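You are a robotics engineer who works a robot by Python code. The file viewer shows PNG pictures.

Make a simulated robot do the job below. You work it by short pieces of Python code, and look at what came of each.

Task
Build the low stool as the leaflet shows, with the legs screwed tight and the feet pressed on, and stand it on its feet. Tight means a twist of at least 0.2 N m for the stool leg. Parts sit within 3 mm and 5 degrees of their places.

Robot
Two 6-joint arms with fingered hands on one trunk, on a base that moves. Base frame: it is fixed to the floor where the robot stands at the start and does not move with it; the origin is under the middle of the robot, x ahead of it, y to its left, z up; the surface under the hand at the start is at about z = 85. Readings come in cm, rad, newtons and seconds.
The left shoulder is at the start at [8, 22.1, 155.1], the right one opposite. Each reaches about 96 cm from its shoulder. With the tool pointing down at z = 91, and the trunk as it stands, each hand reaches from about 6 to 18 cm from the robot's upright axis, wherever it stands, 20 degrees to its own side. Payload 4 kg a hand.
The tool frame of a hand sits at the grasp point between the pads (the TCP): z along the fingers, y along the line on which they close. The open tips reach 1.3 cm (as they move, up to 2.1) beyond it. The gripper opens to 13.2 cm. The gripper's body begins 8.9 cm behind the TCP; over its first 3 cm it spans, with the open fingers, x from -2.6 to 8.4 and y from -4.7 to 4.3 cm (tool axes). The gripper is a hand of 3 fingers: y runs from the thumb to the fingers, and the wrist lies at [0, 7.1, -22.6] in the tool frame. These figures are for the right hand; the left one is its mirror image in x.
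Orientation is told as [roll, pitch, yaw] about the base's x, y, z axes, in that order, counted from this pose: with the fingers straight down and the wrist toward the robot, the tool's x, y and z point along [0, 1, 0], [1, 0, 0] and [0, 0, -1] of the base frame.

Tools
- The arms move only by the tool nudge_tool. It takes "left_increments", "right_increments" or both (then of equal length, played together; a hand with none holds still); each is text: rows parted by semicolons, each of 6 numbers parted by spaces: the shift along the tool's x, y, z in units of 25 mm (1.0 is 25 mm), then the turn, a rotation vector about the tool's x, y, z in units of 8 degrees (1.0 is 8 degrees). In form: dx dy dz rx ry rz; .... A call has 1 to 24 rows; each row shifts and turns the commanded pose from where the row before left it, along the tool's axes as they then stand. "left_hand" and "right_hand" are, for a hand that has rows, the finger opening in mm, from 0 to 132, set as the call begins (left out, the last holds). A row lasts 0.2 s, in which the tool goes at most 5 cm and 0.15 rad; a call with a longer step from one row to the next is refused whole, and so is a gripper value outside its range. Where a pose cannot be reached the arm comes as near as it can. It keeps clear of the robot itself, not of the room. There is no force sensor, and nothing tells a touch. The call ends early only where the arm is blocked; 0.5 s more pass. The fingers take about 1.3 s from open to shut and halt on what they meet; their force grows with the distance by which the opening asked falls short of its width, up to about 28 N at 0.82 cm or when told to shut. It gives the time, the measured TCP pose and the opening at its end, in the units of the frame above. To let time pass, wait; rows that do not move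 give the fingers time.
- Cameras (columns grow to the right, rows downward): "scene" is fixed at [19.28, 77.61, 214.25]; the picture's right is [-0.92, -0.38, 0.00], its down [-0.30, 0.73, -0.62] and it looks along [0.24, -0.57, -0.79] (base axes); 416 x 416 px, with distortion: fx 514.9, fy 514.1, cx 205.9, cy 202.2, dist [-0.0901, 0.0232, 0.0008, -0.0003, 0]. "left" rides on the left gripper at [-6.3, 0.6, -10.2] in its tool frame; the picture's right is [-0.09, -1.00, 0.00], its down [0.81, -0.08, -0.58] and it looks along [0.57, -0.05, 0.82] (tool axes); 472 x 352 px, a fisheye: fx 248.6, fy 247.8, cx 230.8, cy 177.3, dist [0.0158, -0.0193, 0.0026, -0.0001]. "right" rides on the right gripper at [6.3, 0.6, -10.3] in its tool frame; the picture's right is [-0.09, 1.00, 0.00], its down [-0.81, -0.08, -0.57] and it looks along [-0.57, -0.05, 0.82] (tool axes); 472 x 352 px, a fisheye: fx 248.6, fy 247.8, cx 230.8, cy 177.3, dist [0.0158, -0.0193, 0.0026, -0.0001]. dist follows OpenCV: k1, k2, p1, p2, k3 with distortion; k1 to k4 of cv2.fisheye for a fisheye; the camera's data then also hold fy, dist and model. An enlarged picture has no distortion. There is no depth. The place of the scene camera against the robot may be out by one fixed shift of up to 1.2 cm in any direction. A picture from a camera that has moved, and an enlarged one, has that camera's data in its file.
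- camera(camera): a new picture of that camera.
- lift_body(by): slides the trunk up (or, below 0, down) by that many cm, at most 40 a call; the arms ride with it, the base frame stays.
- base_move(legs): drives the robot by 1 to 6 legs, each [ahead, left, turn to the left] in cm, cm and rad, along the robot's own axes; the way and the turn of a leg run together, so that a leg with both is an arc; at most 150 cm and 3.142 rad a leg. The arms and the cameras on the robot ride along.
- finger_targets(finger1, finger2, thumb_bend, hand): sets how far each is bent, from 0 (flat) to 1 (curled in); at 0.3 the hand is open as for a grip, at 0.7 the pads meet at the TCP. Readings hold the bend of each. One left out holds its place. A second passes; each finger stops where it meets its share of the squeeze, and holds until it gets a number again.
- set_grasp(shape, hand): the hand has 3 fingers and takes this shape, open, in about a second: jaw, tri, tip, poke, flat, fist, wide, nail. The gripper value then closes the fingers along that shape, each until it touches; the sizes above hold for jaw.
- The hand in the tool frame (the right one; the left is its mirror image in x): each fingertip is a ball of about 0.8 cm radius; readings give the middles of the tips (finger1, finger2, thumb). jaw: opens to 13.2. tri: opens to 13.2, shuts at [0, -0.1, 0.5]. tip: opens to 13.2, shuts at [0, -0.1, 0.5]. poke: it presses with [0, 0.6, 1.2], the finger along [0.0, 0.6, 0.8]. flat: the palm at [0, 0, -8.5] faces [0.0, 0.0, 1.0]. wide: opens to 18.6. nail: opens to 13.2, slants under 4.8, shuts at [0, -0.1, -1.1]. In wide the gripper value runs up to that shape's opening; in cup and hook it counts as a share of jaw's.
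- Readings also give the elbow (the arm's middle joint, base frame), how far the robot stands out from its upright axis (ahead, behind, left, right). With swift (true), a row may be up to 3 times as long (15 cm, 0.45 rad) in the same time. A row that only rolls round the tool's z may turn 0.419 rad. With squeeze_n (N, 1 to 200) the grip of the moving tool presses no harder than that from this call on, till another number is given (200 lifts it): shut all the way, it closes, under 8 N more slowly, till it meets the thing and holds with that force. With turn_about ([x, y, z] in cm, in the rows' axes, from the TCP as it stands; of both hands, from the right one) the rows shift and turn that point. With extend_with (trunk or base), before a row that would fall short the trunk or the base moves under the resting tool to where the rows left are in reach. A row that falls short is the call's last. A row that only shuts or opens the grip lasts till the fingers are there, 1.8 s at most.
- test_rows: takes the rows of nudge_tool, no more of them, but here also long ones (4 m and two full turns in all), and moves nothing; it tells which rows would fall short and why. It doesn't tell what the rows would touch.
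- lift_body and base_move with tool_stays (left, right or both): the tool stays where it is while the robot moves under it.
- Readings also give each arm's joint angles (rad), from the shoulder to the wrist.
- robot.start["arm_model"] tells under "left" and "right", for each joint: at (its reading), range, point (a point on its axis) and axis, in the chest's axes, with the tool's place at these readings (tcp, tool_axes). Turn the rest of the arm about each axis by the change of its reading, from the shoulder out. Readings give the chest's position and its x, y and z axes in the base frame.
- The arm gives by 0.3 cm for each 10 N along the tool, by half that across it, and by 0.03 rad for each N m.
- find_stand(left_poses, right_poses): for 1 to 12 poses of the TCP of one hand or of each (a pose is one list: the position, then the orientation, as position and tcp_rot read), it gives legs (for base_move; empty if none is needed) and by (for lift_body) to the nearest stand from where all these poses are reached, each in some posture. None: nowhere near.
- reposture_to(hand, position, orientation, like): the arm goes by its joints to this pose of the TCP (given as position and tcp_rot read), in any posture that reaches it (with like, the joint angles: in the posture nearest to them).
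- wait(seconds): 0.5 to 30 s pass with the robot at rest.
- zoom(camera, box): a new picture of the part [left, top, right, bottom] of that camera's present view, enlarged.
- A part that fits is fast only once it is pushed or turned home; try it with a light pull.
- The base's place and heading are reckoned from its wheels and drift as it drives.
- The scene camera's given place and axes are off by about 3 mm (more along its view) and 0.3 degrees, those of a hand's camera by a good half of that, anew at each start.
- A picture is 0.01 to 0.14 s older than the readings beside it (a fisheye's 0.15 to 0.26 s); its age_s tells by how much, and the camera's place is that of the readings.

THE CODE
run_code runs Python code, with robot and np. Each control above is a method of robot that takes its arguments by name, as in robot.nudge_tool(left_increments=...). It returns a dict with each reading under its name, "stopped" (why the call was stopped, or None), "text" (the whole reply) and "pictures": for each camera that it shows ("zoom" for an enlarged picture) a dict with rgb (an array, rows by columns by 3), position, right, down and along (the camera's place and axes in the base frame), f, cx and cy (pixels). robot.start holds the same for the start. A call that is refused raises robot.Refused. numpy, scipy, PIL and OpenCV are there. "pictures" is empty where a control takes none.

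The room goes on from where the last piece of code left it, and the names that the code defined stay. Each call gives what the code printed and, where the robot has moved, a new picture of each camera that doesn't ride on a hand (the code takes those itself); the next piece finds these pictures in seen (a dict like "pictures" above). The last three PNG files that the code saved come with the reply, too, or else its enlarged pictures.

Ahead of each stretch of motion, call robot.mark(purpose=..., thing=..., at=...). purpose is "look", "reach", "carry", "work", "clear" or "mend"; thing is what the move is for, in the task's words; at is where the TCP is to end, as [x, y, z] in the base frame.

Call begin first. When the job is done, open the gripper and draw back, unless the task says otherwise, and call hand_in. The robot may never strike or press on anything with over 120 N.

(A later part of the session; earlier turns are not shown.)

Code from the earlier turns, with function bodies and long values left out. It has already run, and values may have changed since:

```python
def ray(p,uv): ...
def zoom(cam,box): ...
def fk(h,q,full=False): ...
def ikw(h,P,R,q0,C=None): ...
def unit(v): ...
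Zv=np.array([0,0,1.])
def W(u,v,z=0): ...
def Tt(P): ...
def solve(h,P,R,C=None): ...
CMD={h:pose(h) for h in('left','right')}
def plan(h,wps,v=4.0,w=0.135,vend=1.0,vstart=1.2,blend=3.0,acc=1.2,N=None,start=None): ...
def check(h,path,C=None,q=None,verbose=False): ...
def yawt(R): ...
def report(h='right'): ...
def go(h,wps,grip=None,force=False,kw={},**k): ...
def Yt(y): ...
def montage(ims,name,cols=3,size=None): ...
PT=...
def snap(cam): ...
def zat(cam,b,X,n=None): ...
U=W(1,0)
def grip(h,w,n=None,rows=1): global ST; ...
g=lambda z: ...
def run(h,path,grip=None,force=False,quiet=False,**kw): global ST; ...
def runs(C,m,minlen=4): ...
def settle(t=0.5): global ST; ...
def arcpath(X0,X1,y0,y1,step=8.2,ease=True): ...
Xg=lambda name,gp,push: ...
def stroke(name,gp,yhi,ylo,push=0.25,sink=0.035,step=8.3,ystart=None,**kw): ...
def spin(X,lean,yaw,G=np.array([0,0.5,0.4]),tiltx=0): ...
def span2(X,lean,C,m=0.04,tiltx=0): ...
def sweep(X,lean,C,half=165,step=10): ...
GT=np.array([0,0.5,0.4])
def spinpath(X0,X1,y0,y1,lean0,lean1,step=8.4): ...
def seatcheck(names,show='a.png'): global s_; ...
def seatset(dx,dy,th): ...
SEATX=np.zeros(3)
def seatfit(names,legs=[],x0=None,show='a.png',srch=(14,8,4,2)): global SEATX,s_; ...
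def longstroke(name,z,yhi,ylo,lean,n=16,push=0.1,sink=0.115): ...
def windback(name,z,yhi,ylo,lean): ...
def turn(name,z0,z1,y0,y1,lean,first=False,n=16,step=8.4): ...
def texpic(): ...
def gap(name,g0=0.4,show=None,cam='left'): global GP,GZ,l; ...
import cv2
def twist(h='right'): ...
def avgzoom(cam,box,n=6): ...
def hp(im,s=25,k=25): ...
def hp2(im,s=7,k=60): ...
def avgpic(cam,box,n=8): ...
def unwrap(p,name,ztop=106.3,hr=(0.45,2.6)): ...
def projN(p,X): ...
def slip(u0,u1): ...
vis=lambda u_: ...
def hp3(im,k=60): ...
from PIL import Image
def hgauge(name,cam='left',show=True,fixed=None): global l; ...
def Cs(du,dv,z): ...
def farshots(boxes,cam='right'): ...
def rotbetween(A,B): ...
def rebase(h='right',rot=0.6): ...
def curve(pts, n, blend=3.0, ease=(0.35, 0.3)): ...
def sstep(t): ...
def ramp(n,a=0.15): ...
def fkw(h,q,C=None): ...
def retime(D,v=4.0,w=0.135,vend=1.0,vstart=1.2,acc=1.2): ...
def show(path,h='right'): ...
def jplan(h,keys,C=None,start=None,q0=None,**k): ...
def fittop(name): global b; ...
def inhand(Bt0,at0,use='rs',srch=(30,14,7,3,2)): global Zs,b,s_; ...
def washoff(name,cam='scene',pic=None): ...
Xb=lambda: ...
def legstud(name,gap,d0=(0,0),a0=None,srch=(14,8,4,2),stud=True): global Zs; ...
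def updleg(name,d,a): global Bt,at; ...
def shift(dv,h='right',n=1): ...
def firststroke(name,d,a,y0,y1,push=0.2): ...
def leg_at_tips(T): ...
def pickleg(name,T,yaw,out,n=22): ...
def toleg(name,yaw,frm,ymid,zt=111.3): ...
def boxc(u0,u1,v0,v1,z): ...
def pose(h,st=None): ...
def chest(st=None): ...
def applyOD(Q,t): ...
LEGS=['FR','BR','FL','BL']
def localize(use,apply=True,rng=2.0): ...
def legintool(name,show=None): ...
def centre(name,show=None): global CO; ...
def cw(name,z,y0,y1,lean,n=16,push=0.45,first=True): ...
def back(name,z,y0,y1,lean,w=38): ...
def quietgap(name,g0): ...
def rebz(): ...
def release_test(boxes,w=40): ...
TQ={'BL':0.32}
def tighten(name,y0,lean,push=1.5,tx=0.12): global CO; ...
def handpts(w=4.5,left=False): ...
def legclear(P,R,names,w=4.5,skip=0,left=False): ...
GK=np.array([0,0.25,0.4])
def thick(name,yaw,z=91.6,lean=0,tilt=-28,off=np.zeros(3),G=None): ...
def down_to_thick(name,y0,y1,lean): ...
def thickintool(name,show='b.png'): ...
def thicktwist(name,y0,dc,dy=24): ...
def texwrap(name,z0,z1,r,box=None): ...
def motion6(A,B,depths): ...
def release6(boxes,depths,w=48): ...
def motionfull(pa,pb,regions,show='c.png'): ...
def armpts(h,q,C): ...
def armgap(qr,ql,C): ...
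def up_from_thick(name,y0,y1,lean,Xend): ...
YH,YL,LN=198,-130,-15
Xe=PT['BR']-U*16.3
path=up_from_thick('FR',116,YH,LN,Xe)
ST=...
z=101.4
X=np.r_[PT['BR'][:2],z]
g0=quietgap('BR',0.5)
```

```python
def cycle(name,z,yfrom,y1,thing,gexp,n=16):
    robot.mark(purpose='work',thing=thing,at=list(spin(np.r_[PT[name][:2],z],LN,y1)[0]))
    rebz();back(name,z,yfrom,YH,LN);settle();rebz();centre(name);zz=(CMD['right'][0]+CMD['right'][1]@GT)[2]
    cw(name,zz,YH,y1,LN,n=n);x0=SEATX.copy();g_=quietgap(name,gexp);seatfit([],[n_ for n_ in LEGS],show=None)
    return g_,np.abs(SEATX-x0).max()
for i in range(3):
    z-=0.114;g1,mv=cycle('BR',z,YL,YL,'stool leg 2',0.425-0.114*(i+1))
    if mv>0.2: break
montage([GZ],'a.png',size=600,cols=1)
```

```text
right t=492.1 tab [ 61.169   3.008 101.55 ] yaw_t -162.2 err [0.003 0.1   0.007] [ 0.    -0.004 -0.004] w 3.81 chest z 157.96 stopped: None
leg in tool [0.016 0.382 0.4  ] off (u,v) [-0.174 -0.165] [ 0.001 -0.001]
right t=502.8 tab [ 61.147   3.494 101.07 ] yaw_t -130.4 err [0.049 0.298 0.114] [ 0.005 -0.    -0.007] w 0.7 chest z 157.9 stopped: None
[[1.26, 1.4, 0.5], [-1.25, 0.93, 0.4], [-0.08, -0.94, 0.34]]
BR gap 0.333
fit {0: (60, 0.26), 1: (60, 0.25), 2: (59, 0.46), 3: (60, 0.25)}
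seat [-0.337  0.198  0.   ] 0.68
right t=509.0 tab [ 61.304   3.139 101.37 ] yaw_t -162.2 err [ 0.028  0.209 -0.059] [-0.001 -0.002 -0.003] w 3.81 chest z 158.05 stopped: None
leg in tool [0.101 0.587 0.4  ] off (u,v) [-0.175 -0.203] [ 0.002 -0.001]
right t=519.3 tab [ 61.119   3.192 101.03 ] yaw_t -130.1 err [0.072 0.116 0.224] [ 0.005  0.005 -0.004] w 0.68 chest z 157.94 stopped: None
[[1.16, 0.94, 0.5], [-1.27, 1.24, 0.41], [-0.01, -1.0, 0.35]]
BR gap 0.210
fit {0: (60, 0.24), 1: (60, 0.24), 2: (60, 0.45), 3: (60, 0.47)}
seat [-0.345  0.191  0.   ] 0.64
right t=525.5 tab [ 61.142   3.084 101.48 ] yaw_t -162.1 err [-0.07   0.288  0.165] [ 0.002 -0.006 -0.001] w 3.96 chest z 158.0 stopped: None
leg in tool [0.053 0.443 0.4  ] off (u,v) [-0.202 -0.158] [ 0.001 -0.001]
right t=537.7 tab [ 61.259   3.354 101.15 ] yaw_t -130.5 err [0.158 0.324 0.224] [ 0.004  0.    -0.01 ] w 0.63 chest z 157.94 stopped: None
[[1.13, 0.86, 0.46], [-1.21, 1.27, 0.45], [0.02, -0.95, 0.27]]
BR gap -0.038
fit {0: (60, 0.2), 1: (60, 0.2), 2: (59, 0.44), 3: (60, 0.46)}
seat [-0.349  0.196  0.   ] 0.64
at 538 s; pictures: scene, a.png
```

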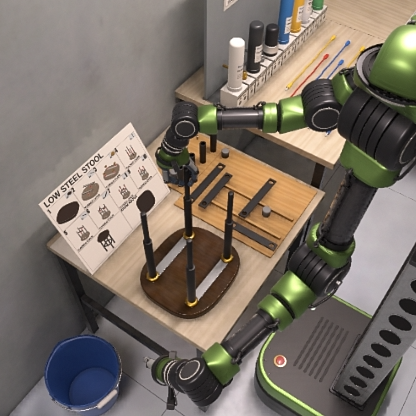

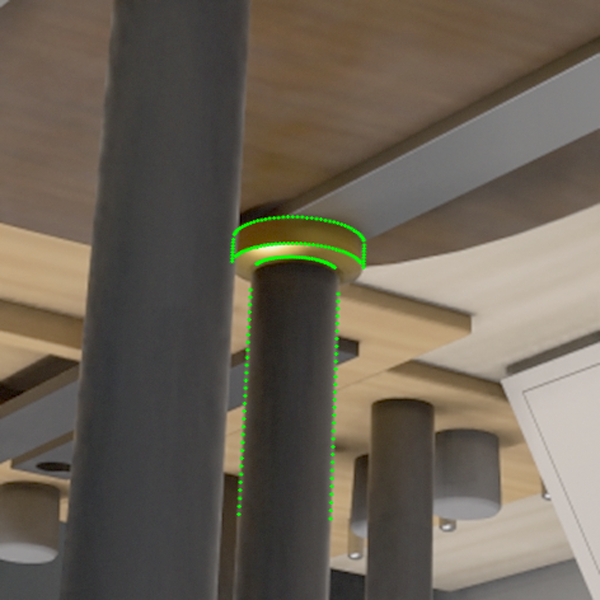

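```python
z-=0.114;Y5=-90
g1,mv=cycle('BR',z,YL,Y5,'stool leg 2',0.0)
rebz();path=down_to_thick('BR',Y5,165,LN);print(len(path),check('right',path))
cl=[legclear(P,R,['BR'],skip=12)['BR'] for P,R in path[-10:]],[min(legclear(P,R,['BL','FR']).values()) for P,R in path];print(cl)
if check('right',path)[0]>0.03 and min(cl[0])>1 and min(cl[1])>3:
    robot.mark(purpose='work',thing='stool leg 2',at=list(path[-1][0]))
    path=[CMD['right']]+path
    run('right',path,grip=48,swift=True,squeeze_n=200);settle();report()
    dc,x=thickintool('BR')
```

```text
right t=543.8 tab [ 61.261   3.201 100.91 ] yaw_t -162.6 err [-0.018  0.434 -0.291] [-0.003 -0.001 -0.009] w 3.86 chest z 158.0 stopped: None
leg in tool [0.043 0.511 0.4  ] off (u,v) [-0.201 -0.053] [-0.     0.001]
right t=554.3 tab [ 60.981   3.694 100.74 ] yaw_t -90.3 err [0.257 0.565 0.37 ] [ 0.006  0.004 -0.007] w 0.43 chest z 158.03 stopped: None
[[1.2, 0.16, 0.19], [-1.24, 1.5, 0.76], [0.01, -0.64, 0.22]]
BR gap -0.045
fit {0: (60, 0.21), 1: (60, 0.2), 2: (57, 0.3), 3: (60, 0.48)}
seat [-0.354  0.195  0.   ] 0.62
23 (0.048, 0.28, array([-0.557,  0.278,  0.   ,  1.073, -0.403, -0.583, -1.901]))
([3.3, 3.1, 3.2, 3.5, 3.6, 2.7, 2.4, 2.4, 2.4, 2.4], [11.4, 10.7, 9.5, 8.4, 7.3, 6.8, 7.0, 7.8, 7.7, 6.9, 6.8, 7.4, 8.3, 8.4, 8.4, 8.0, 7.8, 8.2, 8.2, 8.2, 7.2, 6.6, 6.5])
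right t=560.6 tab [60.896  2.704 91.84 ] yaw_t 164.7 err [-0.011  0.412 -0.113] [ 0.    -0.004 -0.005] w 4.87 chest z 157.98 stopped: None
right t=561.1 tab [60.922  2.679 91.83 ] yaw_t 164.6 err [ 0.015  0.387 -0.123] [ 0.    -0.004 -0.007] w 4.87 chest z 157.98 stopped: None
thick part in tool [-0.026  0.309  0.413] [-0.172 -0.053 -0.002  0.   ]
at 561 s; pictures: scene, b.png
```

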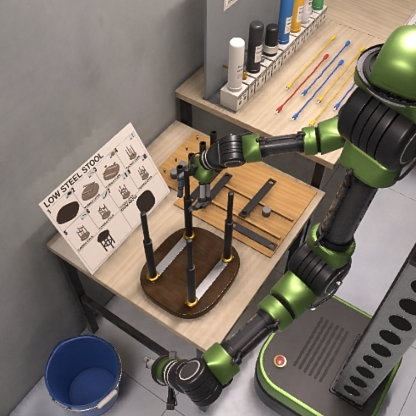

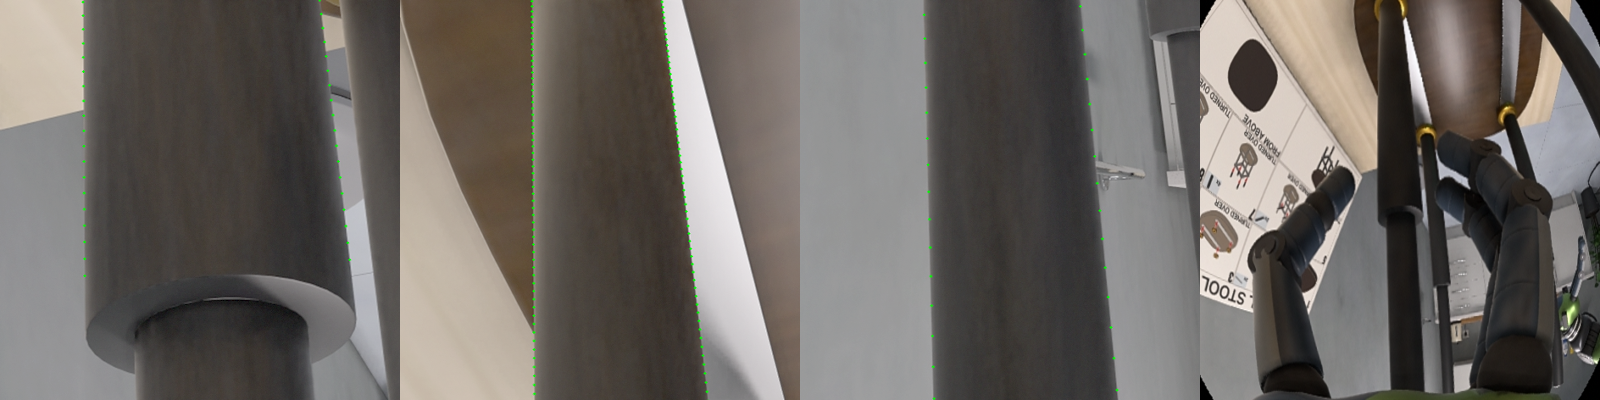

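```python
print([legclear(*thick('BR',y_),['FR','BL']) for y_ in(140,125,110)])
def thicktwist(name,y0,dc,dy=40):
    P,R=CMD['right'];X=P+R@GK+dc*[1,1,0];sp=lambda dz,y_:spin(X-Zv*dz,0,y_,GK,-28);n=int(np.ceil(dy/6))
    run('right',[sp(0,y0)]*4+[sp(0.2,y0),sp(0.35,y0-2)]+[sp(0.35,y0-2-(dy-2)*k/n) for k in range(1,n+1)],grip=0,squeeze_n=200)
    settle();report();print(ST['right_fingertips'])
t0=twist();thicktwist('BR',165,dc);print('lag over free',twist()-t0);seatfit([],['FL','BL','FR'],show=None)
bA=snap('right');Image.fromarray(cv2.resize(g(bA),None,fx=2,fy=2)).save('b.png')
```

```text
[{'FR': 1.9, 'BL': 14.3}, {'FR': 0.6, 'BL': 13.5}, {'FR': 1.0, 'BL': 12.9}]
right t=565.4 tab [60.801  2.674 91.81 ] yaw_t 125.2 err [0.146 0.404 0.207] [-0.    -0.002  0.003] w 1.87 chest z 158.03 stopped: None
right t=565.9 tab [60.801  2.674 91.81 ] yaw_t 125.2 err [0.146 0.404 0.207] [-0.    -0.002  0.003] w 1.87 chest z 158.03 stopped: None
[[1.18, 1.45, 0.43], [-1.25, 1.46, 0.45], [0.09, -1.79, 0.27]]
lag over free 0.010129727774860802
fit {0: (59, 0.28), 1: (60, 0.25), 2: (60, 0.24)}
seat [-0.338  0.159  0.   ] 0.54
at 566 s; pictures: scene, b.png
```

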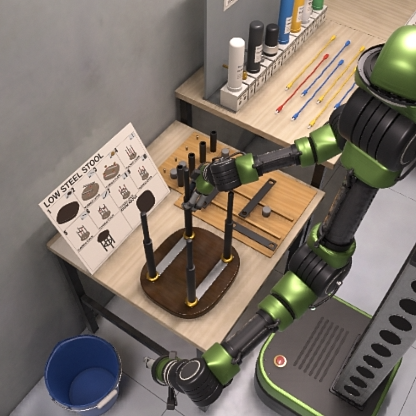

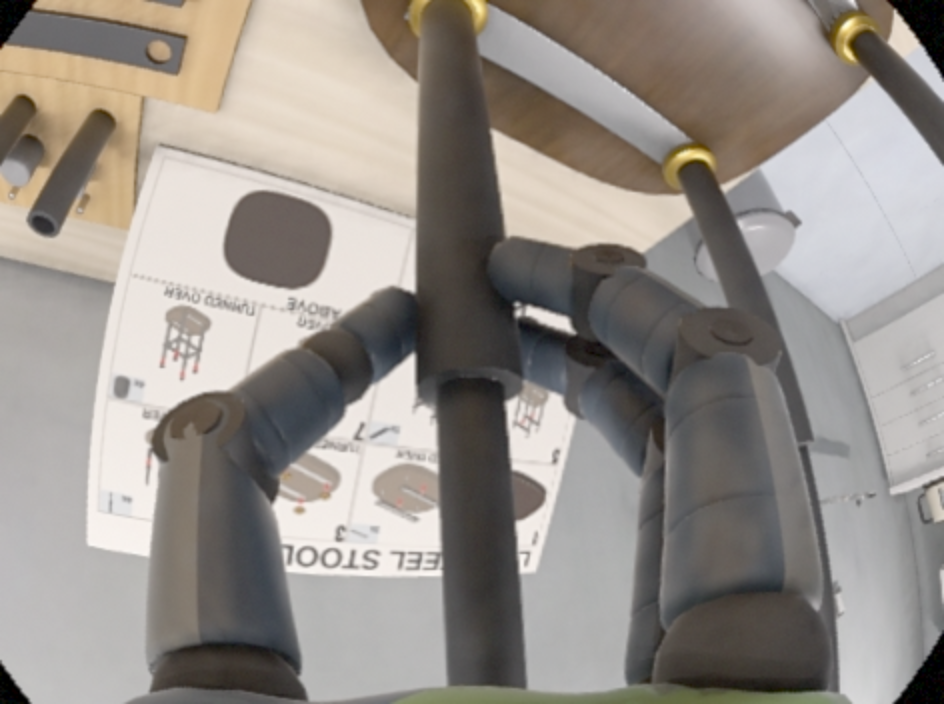

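```python
def leafdepth(p,bx):
    r=ray(p,[(bx[0]+bx[2])/2,(bx[1]+bx[3])/2]);o=Tt(p['position']);d_=Tt(r);return float((80+(o[2]-70)*0.45-o[0])/(d_[0]-0.45*d_[2]))
robot.mark(purpose='clear',thing='stool leg 2',at=list(CMD['right'][0]))
grip('right',48,200);b2=snap('right')
lf=[[60,95,115,190],[110,90,170,145],[160,235,215,290],[47,235,68,265]]
TQ['BR']=motionfull(bA,b2,[([15,10,110,50],-71.0),([425,155,468,265],220),([410,55,450,130],-0.01),([330,68,360,88],-74)]+[(bx,leafdepth(bA,bx)) for bx in lf])
```

```text
right t=567.4 tab [60.645  2.732 91.51 ] yaw_t 124.7 err [-0.01   0.463 -0.093] [-0.     0.001 -0.006] w 4.7 chest z 157.99 stopped: None
[[1.19, 3.23, 0.42], [-1.21, 3.29, 0.49], [0.01, -3.3, 0.53]] [0.56, 0.55, 0.56]
133 med 0.11 rot [-0.   -0.   -0.01] +-0.0003 shift [-0.117  0.129 -0.262] -> N m 0.34
at 567 s; pictures: scene, c.png
```

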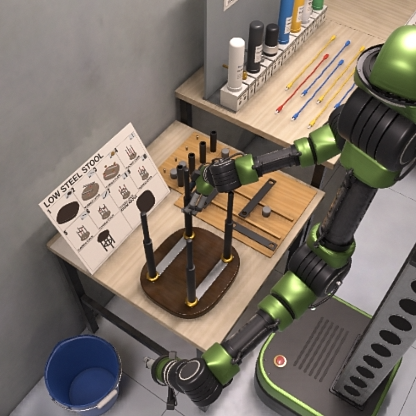

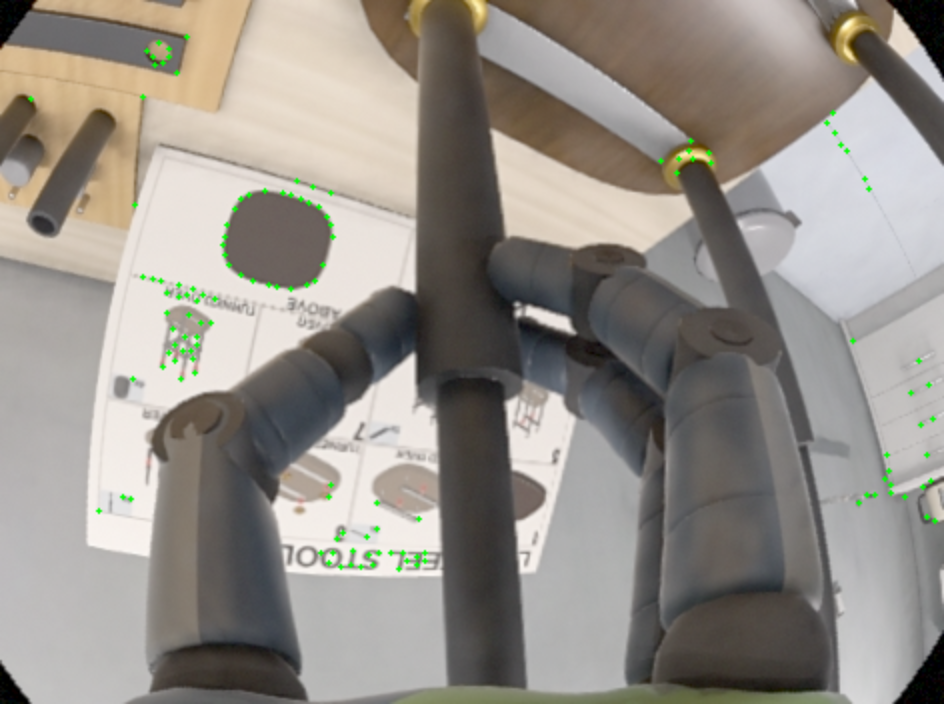

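```python
rebase(rot=0.8);CO=np.zeros(3);YH,YL,LN=220,-108,-15;z=101.4;X=np.r_[PT['FL'][:2],z]
print(sweep(X,LN,chest(),step=8))
p1=up_from_thick('BR',125,190,LN,PT['BR']+W(-2,2.5,0))[:-1]
p2=plan('right',[spin(X+[0,0,9.3],LN,YH),spin(X,LN,YH)],v=4,vstart=2.5,vend=0.6,blend=2,start=p1[-1]);path=p1+p2
print(len(path),check('right',path),[legclear(P,R,['BR'],skip=12)['BR'] for P,R in p1],[min(legclear(P,R,['BL','FR']).values()) for P,R in path])
for P,R in p2: print(Tt(P).round(1),legclear(P,R,['BR','FL']),end=' ')
```

```text
(0.176, 0.45, 0.16, 56.3)
18 (0.165, 0.26, array([-0.996,  0.814,  0.   ,  0.582, -0.143, -0.979, -2.798])) [2.0, 2.0, 2.4, 3.8, 5.9, 8.2, 10.3, 11.4, 12.1] [2.2, 4.8, 7.4, 7.6, 8.4, 9.3, 10.2, 9.8, 9.9, 8.8, 8.4, 6.9, 6.8, 8.9, 10.2, 9.4, 8.7, 8.0]
[ 57.6   7.9 110.6] {'BR': 4.6, 'FL': 14.9} [ 55.3  11.1 110.7] {'BR': 8.2, 'FL': 11.5} [ 52.9  14.3 110.8] {'BR': 12.2, 'FL': 8.3} [ 50.6  17.5 110.8] {'BR': 16.2, 'FL': 5.7} [ 48.2  20.6 110.9] {'BR': 19.0, 'FL': 3.9} [ 46.7  22.6 108.7] {'BR': 19.6, 'FL': 2.0} [ 46.7  22.6 105.2] {'BR': 17.6, 'FL': 1.1} [ 46.7  22.6 102.8] {'BR': 16.6, 'FL': 1.1} [ 46.7  22.6 101.7] {'BR': 16.2, 'FL': 1.1}
at 567 s; pictures: none, as the robot has not moved
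```

```python
robot.mark(purpose='reach',thing='stool leg 3',at=list(path[-1][0]))
run('right',path,grip=44,swift=True);settle()
centre('FL','b.png');g0=quietgap('FL',0.47)
robot.mark(purpose='work',thing='stool leg 3',at=list(spin(X,LN,YL)[0]))
cw('FL',z,YH,YL,LN);g1=quietgap('FL',g0-0.11);x0=SEATX.copy();seatfit([],LEGS,show=None);montage([GZ],'a.png',size=600,cols=1)
```

```text
right t=571.5 tab [ 46.831  22.819 101.61 ] yaw_t -140.1 err [ 0.103  0.17  -0.047] [ 0.005 -0.002 -0.002] w 4.41 chest z 158.02 stopped: None
leg in tool [-0.06   0.945  0.4  ] off (u,v) [-0.246 -0.053] [-0.    -0.001]
FL gap 0.479
right t=582.1 tab [ 46.279  22.721 101.22 ] yaw_t -108.4 err [0.188 0.121 0.127] [ 0.005 -0.003 -0.007] w 0.49 chest z 158.01 stopped: None
[[1.21, 0.88, 0.43], [-1.2, 0.98, 0.54], [-0.04, -1.1, 0.42]]
FL gap 0.373
fit {0: (60, 0.25), 1: (8, 0.62), 2: (60, 0.51), 3: (60, 0.27)}
seat [-0.414  0.147  0.   ] 0.86
at 582 s; pictures: scene, b.png, a.png
```

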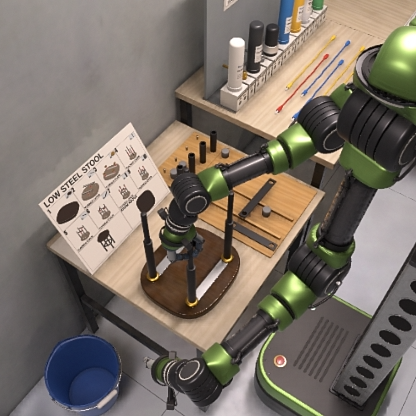

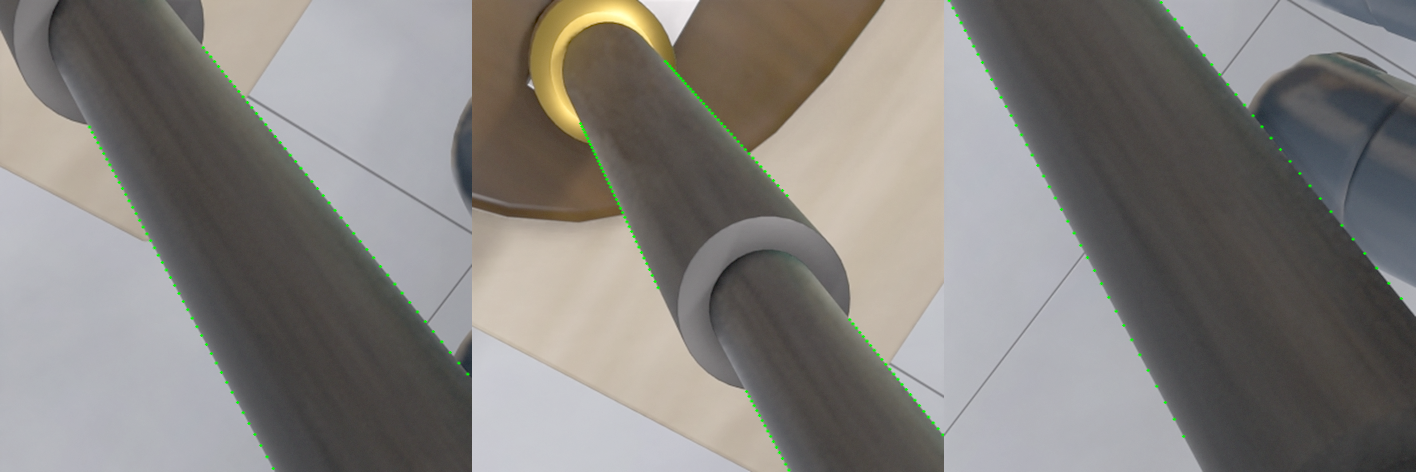

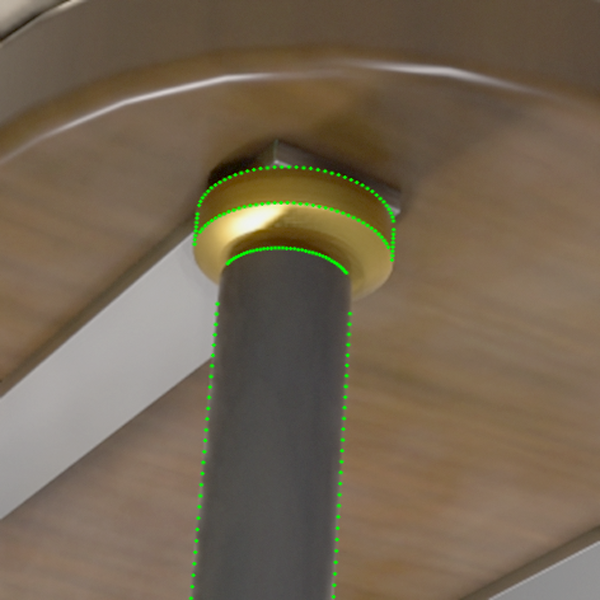

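```python
SEATX=x0.copy();PT.update(seatset(*SEATX))
def cycle(name,z,yfrom,y1,thing,gexp,n=16):
    robot.mark(purpose='work',thing=thing,at=list(spin(np.r_[PT[name][:2],z],LN,y1)[0]))
    rebz();back(name,z,yfrom,YH,LN);settle();rebz();centre(name);zz=(CMD['right'][0]+CMD['right'][1]@GT)[2]
    cw(name,zz,YH,y1,LN,n=n);return quietgap(name,gexp)
for i in range(3):
    z-=0.114;g1=cycle('FL',z,YL,YL,'stool leg 3',0.373-0.114*(i+1))
montage([GZ,g(GP)],'a.png',size=600,cols=2);print([(y_,legclear(*thick('FL',y_),['FR','BL','BR']),round(solve('right',*thick('FL',y_))[1],2)) for y_ in range(130,221,15)])
```

```text
right t=588.4 tab [ 46.354  22.42  101.46 ] yaw_t -140.4 err [-0.006  0.001 -0.083] [ 0.004 -0.002 -0.007] w 3.76 chest z 157.95 stopped: None
leg in tool [-0.055  0.462  0.4  ] off (u,v) [-0.4   -0.173] [-0.    -0.002]
right t=600.2 tab [ 46.132  22.884 101.11 ] yaw_t -108.7 err [0.047 0.218 0.214] [ 0.001 -0.002 -0.011] w 0.63 chest z 157.94 stopped: None
[[1.21, 1.19, 0.54], [-1.17, 1.1, 0.37], [-0.05, -0.79, 0.3]]
FL gap 0.265
right t=606.2 tab [ 46.494  22.675 101.48 ] yaw_t -140.5 err [0.141 0.19  0.051] [-0.001 -0.005 -0.007] w 3.9 chest z 158.04 stopped: None
leg in tool [0.094 0.601 0.4  ] off (u,v) [-0.228 -0.119] [-0.     0.002]
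right t=617.3 tab [ 46.182  22.649 100.95 ] yaw_t -108.5 err [0.111 0.118 0.044] [-0.002  0.005 -0.011] w 0.53 chest z 158.05 stopped: None
[[1.24, 0.92, 0.56], [-1.24, 1.12, 0.49], [-0.01, -1.06, 0.27]]
FL gap 0.162
right t=623.4 tab [ 46.448  22.461 101.45 ] yaw_t -140.8 err [0.109 0.11  0.135] [-0.001 -0.    -0.014] w 3.77 chest z 158.03 stopped: None
leg in tool [0.02  0.473 0.4  ] off (u,v) [-0.273 -0.184] [-0.    -0.002]
right t=635.2 tab [ 46.155  22.827 101.17 ] yaw_t -108.7 err [0.05  0.295 0.284] [ 0.002  0.001 -0.013] w 0.73 chest z 157.95 stopped: None
[[1.26, 1.3, 0.39], [-1.18, 0.76, 0.39], [0.0, -0.89, 0.31]]
FL gap 0.029
[(130, {'FR': 9.6, 'BL': 11.0, 'BR': 17.3}, np.float64(-0.0)), (145, {'FR': 7.6, 'BL': 9.9, 'BR': 16.9}, np.float64(0.63)), (160, {'FR': 6.1, 'BL': 9.0, 'BR': 15.6}, np.float64(0.77)), (175, {'FR': 4.5, 'BL': 8.3, 'BR': 13.5}, np.float64(0.82)), (190, {'FR': 4.0, 'BL': 7.9, 'BR': 11.8}, np.float64(0.81)), (205, {'FR': 2.8, 'BL': 7.7, 'BR': 9.8}, np.float64(0.39)), (220, {'FR': 2.9, 'BL': 6.1, 'BR': 8.7}, np.float64(-0.39))]
at 635 s; pictures: scene, a.png
```

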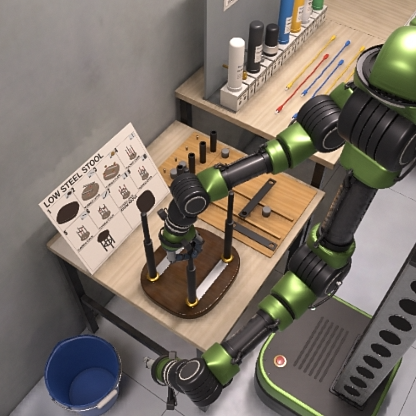

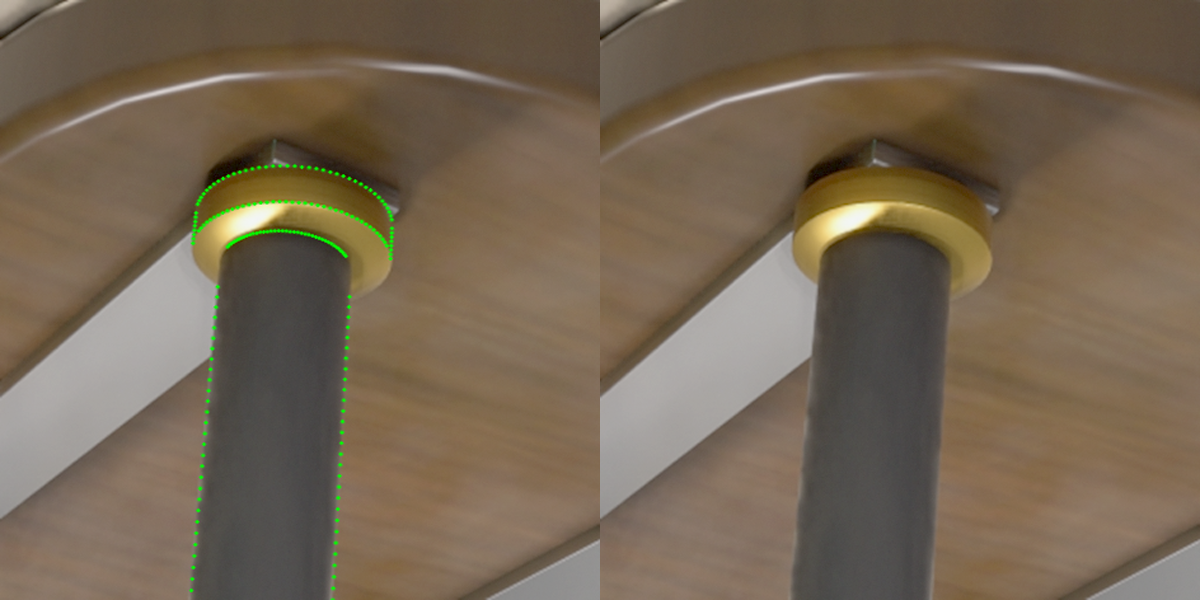

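```python
z-=0.114;Y5=-15
g1=cycle('FL',z,YL,Y5,'stool leg 3',0.0)
rebz();path=down_to_thick('FL',Y5,186,LN);print(len(path),check('right',path))
cl=[legclear(P,R,['FL'],skip=12)['FL'] for P,R in path[-10:]],[min(legclear(P,R,['BL','FR']).values()) for P,R in path];print(cl)
if check('right',path)[0]>0.03 and min(cl[0])>1 and min(cl[1])>3:
    robot.mark(purpose='work',thing='stool leg 3',at=list(path[-1][0]))
    path=[CMD['right']]+path
    run('right',path,grip=48,swift=True,squeeze_n=200);settle();report()
    dc,x=thickintool('FL')
    print(check('right',[thick('FL',y_) for y_ in range(186,143,-6)]))
```

```text
right t=641.5 tab [ 46.385  22.417 100.95 ] yaw_t -140.5 err [ 0.013  0.065 -0.251] [-0.    -0.001 -0.009] w 3.82 chest z 157.95 stopped: None
leg in tool [0.66  0.179 0.4  ] off (u,v) [ 0.329 -0.514] [ 0.036 -0.011]
Traceback (most recent call last):
  File "code183", line 2, in <module>
    g1=cycle('FL',z,YL,Y5,'stool leg 3',0.0)
  File "code182", line 4, in cycle
    rebz();back(name,z,yfrom,YH,LN);settle();rebz();centre(name);zz=(CMD['right'][0]+CMD['right'][1]@GT)[2]
                                                    ~~~~~~^^^^^^
  File "code159", line 16, in centre
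    if np.abs(t-GT).max()>0.6 or np.abs(x[2:]).max()>0.015: raise RuntimeError('doubtful leg fit')
                                                            ^^^^^^^^^^^^^^^^^^^^^^^^^^^^^^^^^^^^^^
RuntimeError: doubtful leg fit
at 642 s; pictures: scene, 1679_zoom.png, 1680_zoom.png, 1681_zoom.png
```

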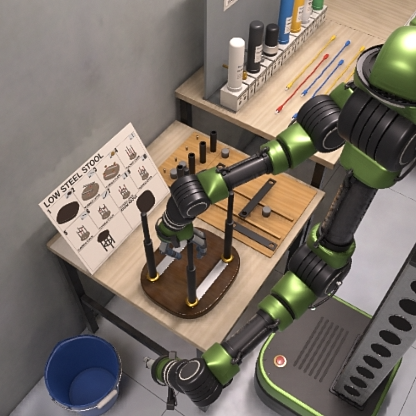

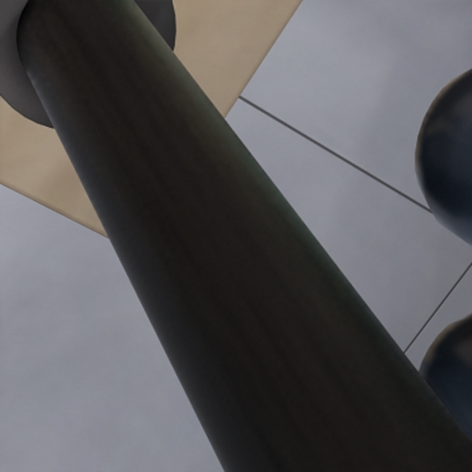

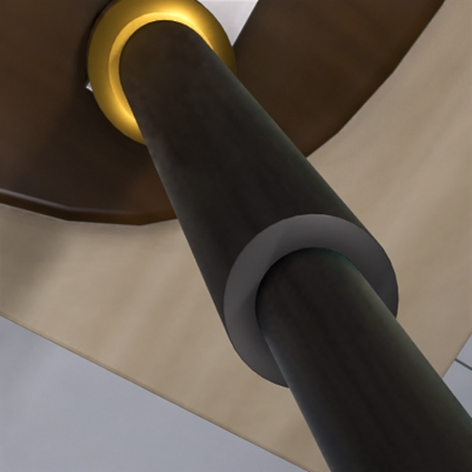

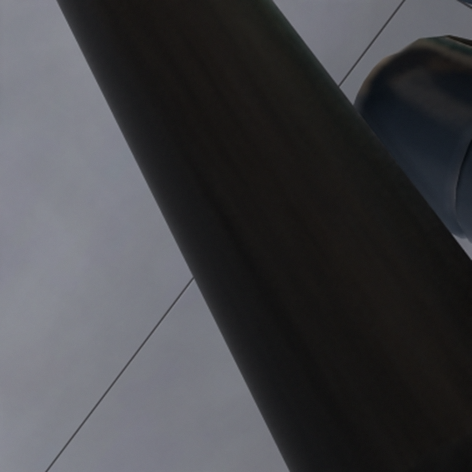

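```python
dd=W(0.27,0.14,0);applyOD(np.eye(3),dd);CO=CO+dd
centre('FL','c.png');zz=(CMD['right'][0]+CMD['right'][1]@GT)[2]
cw('FL',zz,YH,Y5,LN);quietgap('FL',0.0)
rebz();path=down_to_thick('FL',Y5,186,LN);print(len(path),check('right',path))
cl=[legclear(P,R,['FL'],skip=12)['FL'] for P,R in path[-10:]],[min(legclear(P,R,['BL','FR']).values()) for P,R in path];print(cl)
if check('right',path)[0]>0.03 and min(cl[0])>1 and min(cl[1])>3:
    robot.mark(purpose='work',thing='stool leg 3',at=list(path[-1][0]))
    path=[CMD['right']]+path
    run('right',path,grip=48,swift=True,squeeze_n=200);settle();report()
    dc,x=thickintool('FL')
    print(check('right',[thick('FL',y_) for y_ in range(186,143,-6)]))
```

```text
leg in tool [0.063 0.537 0.4  ] off (u,v) [-0.06  -0.128] [0.001 0.002]
right t=650.9 tab [ 45.655  22.69  100.67 ] yaw_t -15.6 err [0.016 0.495 0.242] [-0.002  0.002 -0.01 ] w 0.63 chest z 157.92 stopped: None
[[1.16, 0.25, 0.19], [-1.21, 1.52, 0.67], [0.02, -0.75, 0.14]]
FL gap -0.031
19 (0.21, 0.26, array([-0.965,  0.405,  0.   ,  0.887, -0.49 , -0.546, -1.785]))
([3.3, 3.0, 3.0, 3.2, 3.3, 2.5, 2.1, 2.1, 2.1, 2.1], [10.1, 10.0, 9.9, 10.2, 10.7, 11.1, 10.6, 10.8, 11.1, 10.5, 8.9, 6.6, 4.8, 4.6, 4.6, 4.6, 4.6, 4.0, 3.8])
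right t=656.5 tab [46.398 22.133 91.99 ] yaw_t 185.4 err [-0.076  0.25   0.037] [ 0.003  0.003 -0.01 ] w 4.84 chest z 158.0 stopped: None
right t=657.0 tab [46.408 22.136 91.99 ] yaw_t 185.4 err [-0.066  0.252  0.037] [ 0.003  0.003 -0.01 ] w 4.84 chest z 158.0 stopped: None
thick part in tool [0.05  0.204 0.373] [-0.087 -0.025 -0.001  0.   ]
(0.634, 0.19, array([-1.137,  0.535,  0.   ,  0.669, -0.904, -1.089, -0.808]))
at 657 s; pictures: scene, c.png, b.png
```

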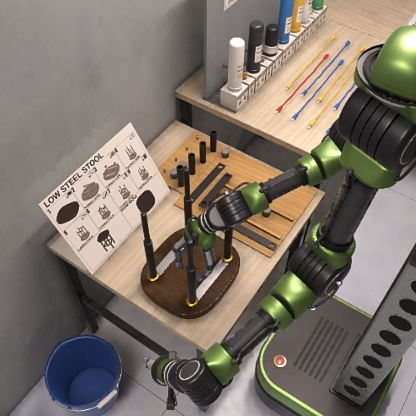

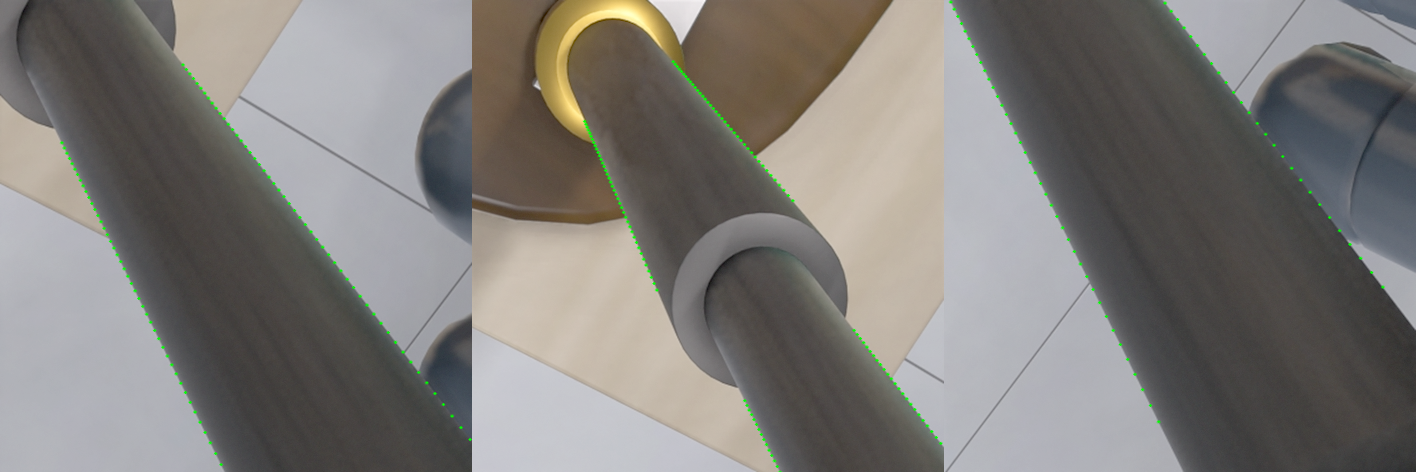

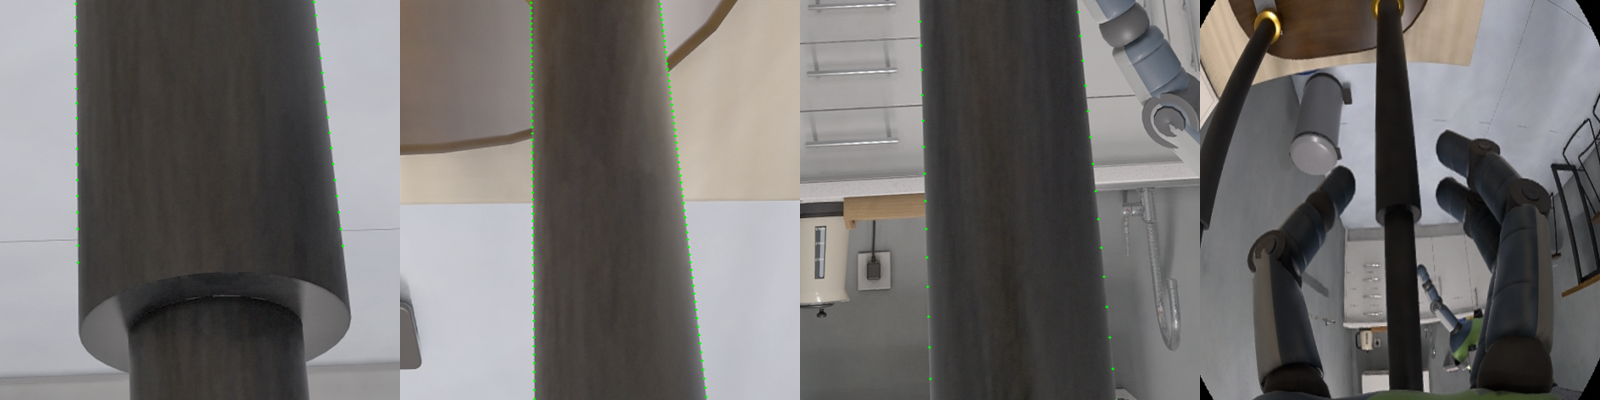

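```python
t0=twist();thicktwist('FL',186,dc);print('lag over free',twist()-t0)
bA=snap('right');Image.fromarray(cv2.resize(g(bA),None,fx=2,fy=2)).save('b.png')
```

```text
right t=661.3 tab [46.424 21.965 91.77 ] yaw_t 145.9 err [0.065 0.269 0.167] [-0.004 -0.002 -0.002] w 1.98 chest z 158.0 stopped: None
right t=661.8 tab [46.414 21.963 91.77 ] yaw_t 145.9 err [0.055 0.267 0.167] [-0.006 -0.001 -0.002] w 1.98 chest z 158.0 stopped: None
[[1.22, 1.66, 0.39], [-1.17, 1.55, 0.31], [-0.06, -1.64, 0.32]]
lag over free 0.008127267033034825
at 662 s; pictures: scene, b.png
```

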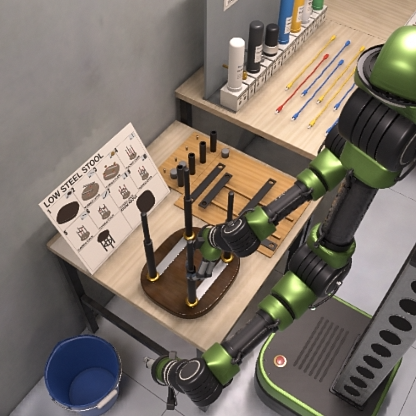

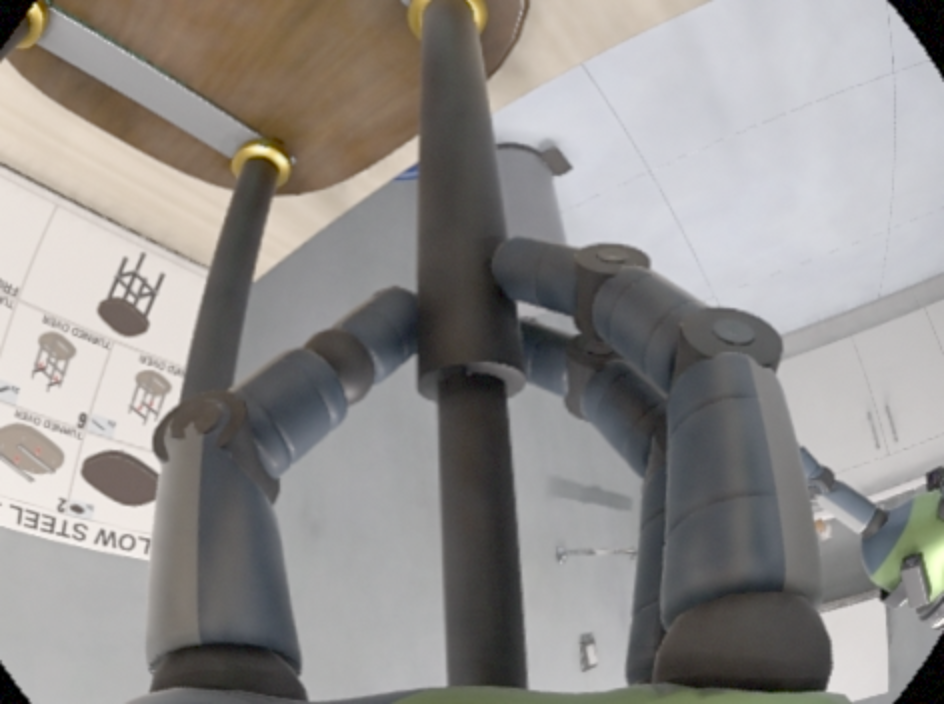

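```python
robot.mark(purpose='clear',thing='stool leg 3',at=list(CMD['right'][0]))
grip('right',48,200);b2=snap('right')
lf=[[3,120,90,195],[3,200,70,275]]
TQ['FL']=motionfull(bA,b2,[([265,68,292,92],-0.01),([425,190,460,230],220),([272,265,305,340],180),([400,10,460,150],-0.01),([112,65,150,90],-74)]+[(bx,leafdepth(bA,bx)) for bx in lf])
s_=snap('scene');zs=[zoom('scene',bx)['rgb'] for bx in([62,215,112,265],[82,198,132,248],[100,178,150,228],[118,160,168,210])]
zl=[zat('left',snap('left'),W(84,v_,81),45)['rgb'][::-1,::-1] for v_ in(26,15,5,-5)]
montage(zs+zl,'a.png',size=400,cols=4)
```

```text
right t=663.1 tab [46.423 21.924 91.66 ] yaw_t 145.4 err [0.064 0.228 0.057] [-0.003 -0.002 -0.011] w 4.66 chest z 158.0 stopped: None
[[1.21, 3.12, 0.51], [-1.13, 3.21, 0.5], [0.0, -3.24, 0.4]] [0.56, 0.56, 0.56]
105 med 0.05 rot [-0.    -0.    -0.011] +-0.0001 shift [-0.179 -0.009 -0.193] -> N m 0.35
at 663 s; pictures: scene, c.png, a.png
```

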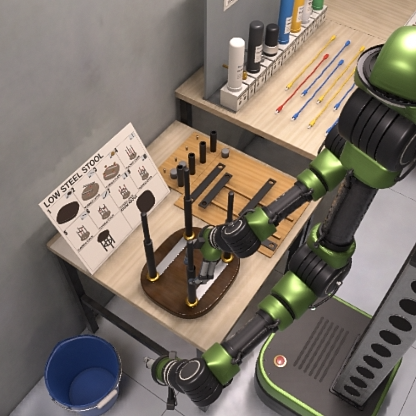

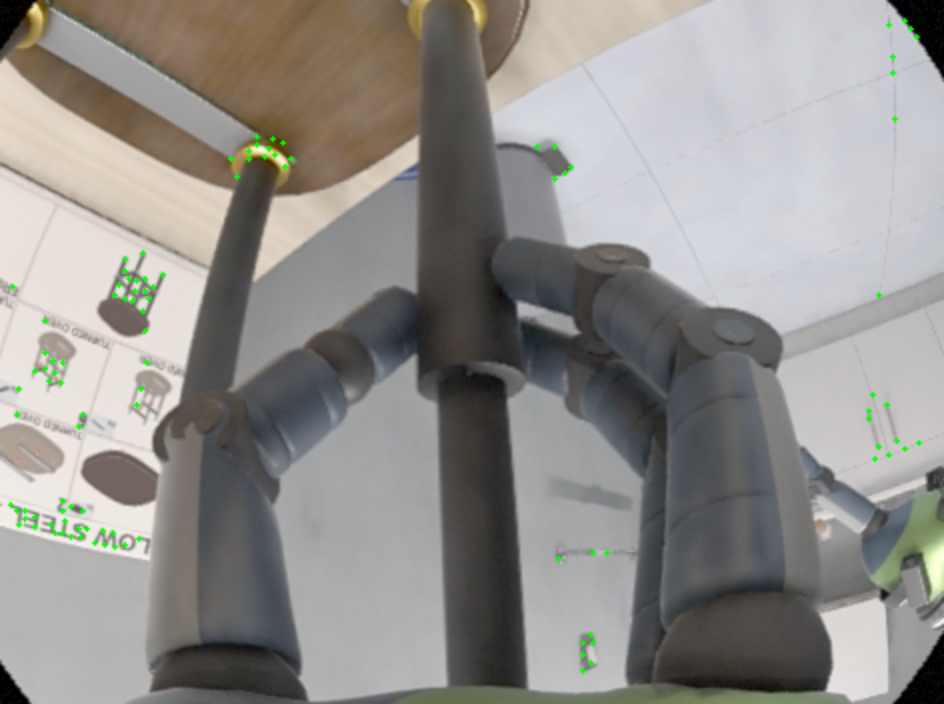

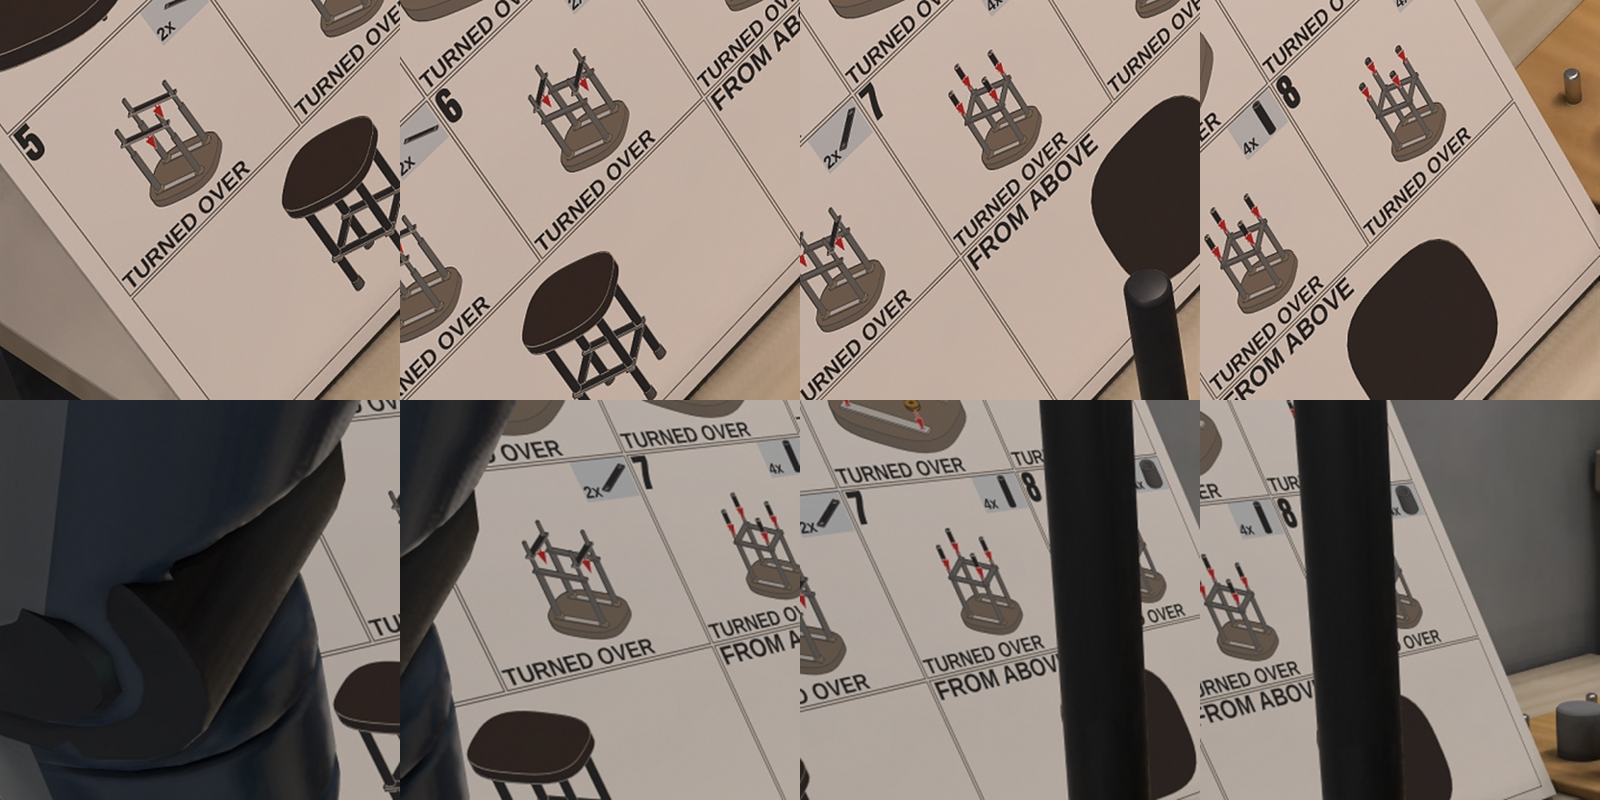

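```python
print(Tt(chest()[0]))
mid=lambda a,b_:(PT[a]+PT[b_])/2
tasks={'C':([W(50.7,-23,72.6)],[178]),'A':([W(70.2,-19,71)],[178]),'B':([W(65,-17,72.6)],[178,0]),'D':([W(44.5,-10.5,71)],[90,-90]),
 'LF':([np.r_[mid('FL','FR')[:2],z_] for z_ in(94,110)],[178]),'LB':([np.r_[mid('BL','BR')[:2],z_] for z_ in(94,110)],[178]),
 'SL':([np.r_[mid('FL','BL')[:2],z_] for z_ in(95,110)],[88,-92]),'SR':([np.r_[mid('FR','BR')[:2],z_] for z_ in(95,110)],[88,-92]),
 'slv':([W(77.5,-15.3,77.5),W(77.3,-36.2,77.5)],[150,170]),'f3':([W(81.5,-17.4,72.3)],[90,120,170]),
 'sFR':([np.r_[PT['FR'][:2],z_] for z_ in(101,116)],[190,200]),'sBL':([np.r_[PT['BL'][:2],z_] for z_ in(101,116)],[190,200]),'sFL':([np.r_[PT['FL'][:2],z_] for z_ in(101,116)],[190,210])}
for du in(0,6,12.5):
    print('du',du)
    for nm,(Xs,ys) in tasks.items():
        o=[]
        for yw in ys:
            zs=[z_ for z_ in range(122,159,2) if min(solve('right',X_,Yt(yw),Cs(du,0,z_))[1] for X_ in Xs)>0.08]
            o.append((yw,(zs[0],zs[-1]) if zs else None))
        print('  ',nm,o)
```

```text
[  4.303  -8.124 158.   ]
du 0
   C [(178, (122, 158))]
   A [(178, (122, 142))]
   B [(178, (122, 148)), (0, (132, 132))]
   D [(90, (138, 150)), (-90, (122, 156))]
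   LF [(178, (138, 158))]
   LB [(178, (122, 156))]
   SL [(88, None), (-92, (122, 154))]
   SR [(88, None), (-92, (138, 158))]
   slv [(150, (122, 134)), (170, None)]
   f3 [(90, None), (120, None), (170, (122, 126))]
   sFR [(190, (146, 158)), (200, (144, 158))]
   sBL [(190, (122, 150)), (200, (122, 152))]
   sFL [(190, (132, 158)), (210, (126, 158))]
du 6
   C [(178, (122, 158))]
   A [(178, (122, 148))]
   B [(178, (122, 152)), (0, (138, 140))]
   D [(90, (140, 154)), (-90, (122, 158))]
   LF [(178, (144, 158))]
   LB [(178, (130, 158))]
   SL [(88, None), (-92, (122, 158))]
   SR [(88, None), (-92, (142, 158))]
   slv [(150, (122, 144)), (170, None)]
   f3 [(90, None), (120, (122, 128)), (170, (122, 136))]
   sFR [(190, (148, 158)), (200, (148, 158))]
   sBL [(190, (122, 158)), (200, (122, 158))]
   sFL [(190, (138, 158)), (210, (134, 158))]
du 12.5
   C [(178, (122, 158))]
   A [(178, (122, 152))]
   B [(178, (122, 156)), (0, (144, 146))]
   D [(90, (142, 156)), (-90, (122, 158))]
   LF [(178, (148, 158))]
   LB [(178, (136, 158))]
   SL [(88, None), (-92, (126, 158))]
   SR [(88, None), (-92, (142, 158))]
   slv [(150, (122, 150)), (170, None)]
   f3 [(90, (122, 132)), (120, (122, 138)), (170, (122, 144))]
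   sFR [(190, (152, 158)), (200, (150, 158))]
   sBL [(190, (128, 158)), (200, (124, 158))]
   sFL [(190, (144, 158)), (210, (138, 158))]
at 663 s; pictures: none, as the robot has not moved
```

```python
rebase(rot=0.8)
bc=(PT['Cl']+PT['Cr'])/2;ex=unit(PT['Cr']-PT['Cl']);print(Tt(bc),Tt(ex))
def barR(ex,n=None):
    # tool x along ex, z down, square to the bar
    n=Zv if n is None else n;z_=-unit(n-ex*(n@ex));return np.c_[ex,np.cross(z_,ex),z_]
RC=barR(ex);GC=bc-ex*3.7+RC[:,2]*0.28;PCg=GC-RC[:,2]*0.45;print(Tt(PCg),yawt(RC))
Ppre=PCg+Zv*7.5-U*12+Zv*8
p1=up_from_thick('FL',146,178,0,PT['FL']+W(-1,-2.5,0))[:-1]
p2=plan('right',[(W(42,-7,111),Yt(178)),(W(39,-19,100),RC),(Ppre,RC)],v=4.5,vstart=2.5,vend=1,blend=4,start=p1[-1]);path=p1+p2
print(len(path),check('right',path),[legclear(P,R,['FL'],skip=12)['FL'] for P,R in p1],[min(legclear(P,R,['BL','FR','BR']).values()) for P,R in path])
```

```text
[ 50.732 -24.623  72.29 ] [-0.001 -0.995 -0.103]
[ 50.737 -20.96   72.842] 179.92564960597667
23 (0.366, 0.18, array([-0.347, -0.407,  0.   ,  1.751, -0.223, -0.665, -2.636])) [1.9, 1.9, 2.4, 3.8, 5.9, 8.3, 10.6, 12.1, 12.8] [7.3, 7.3, 6.8, 6.8, 8.9, 8.9, 9.4, 10.6, 11.1, 11.9, 8.5, 4.9, 3.1, 4.2, 7.5, 10.8, 13.7, 16.9, 19.9, 21.1, 21.7, 21.9, 22.1]
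at 663 s; pictures: none, as the robot has not moved
```

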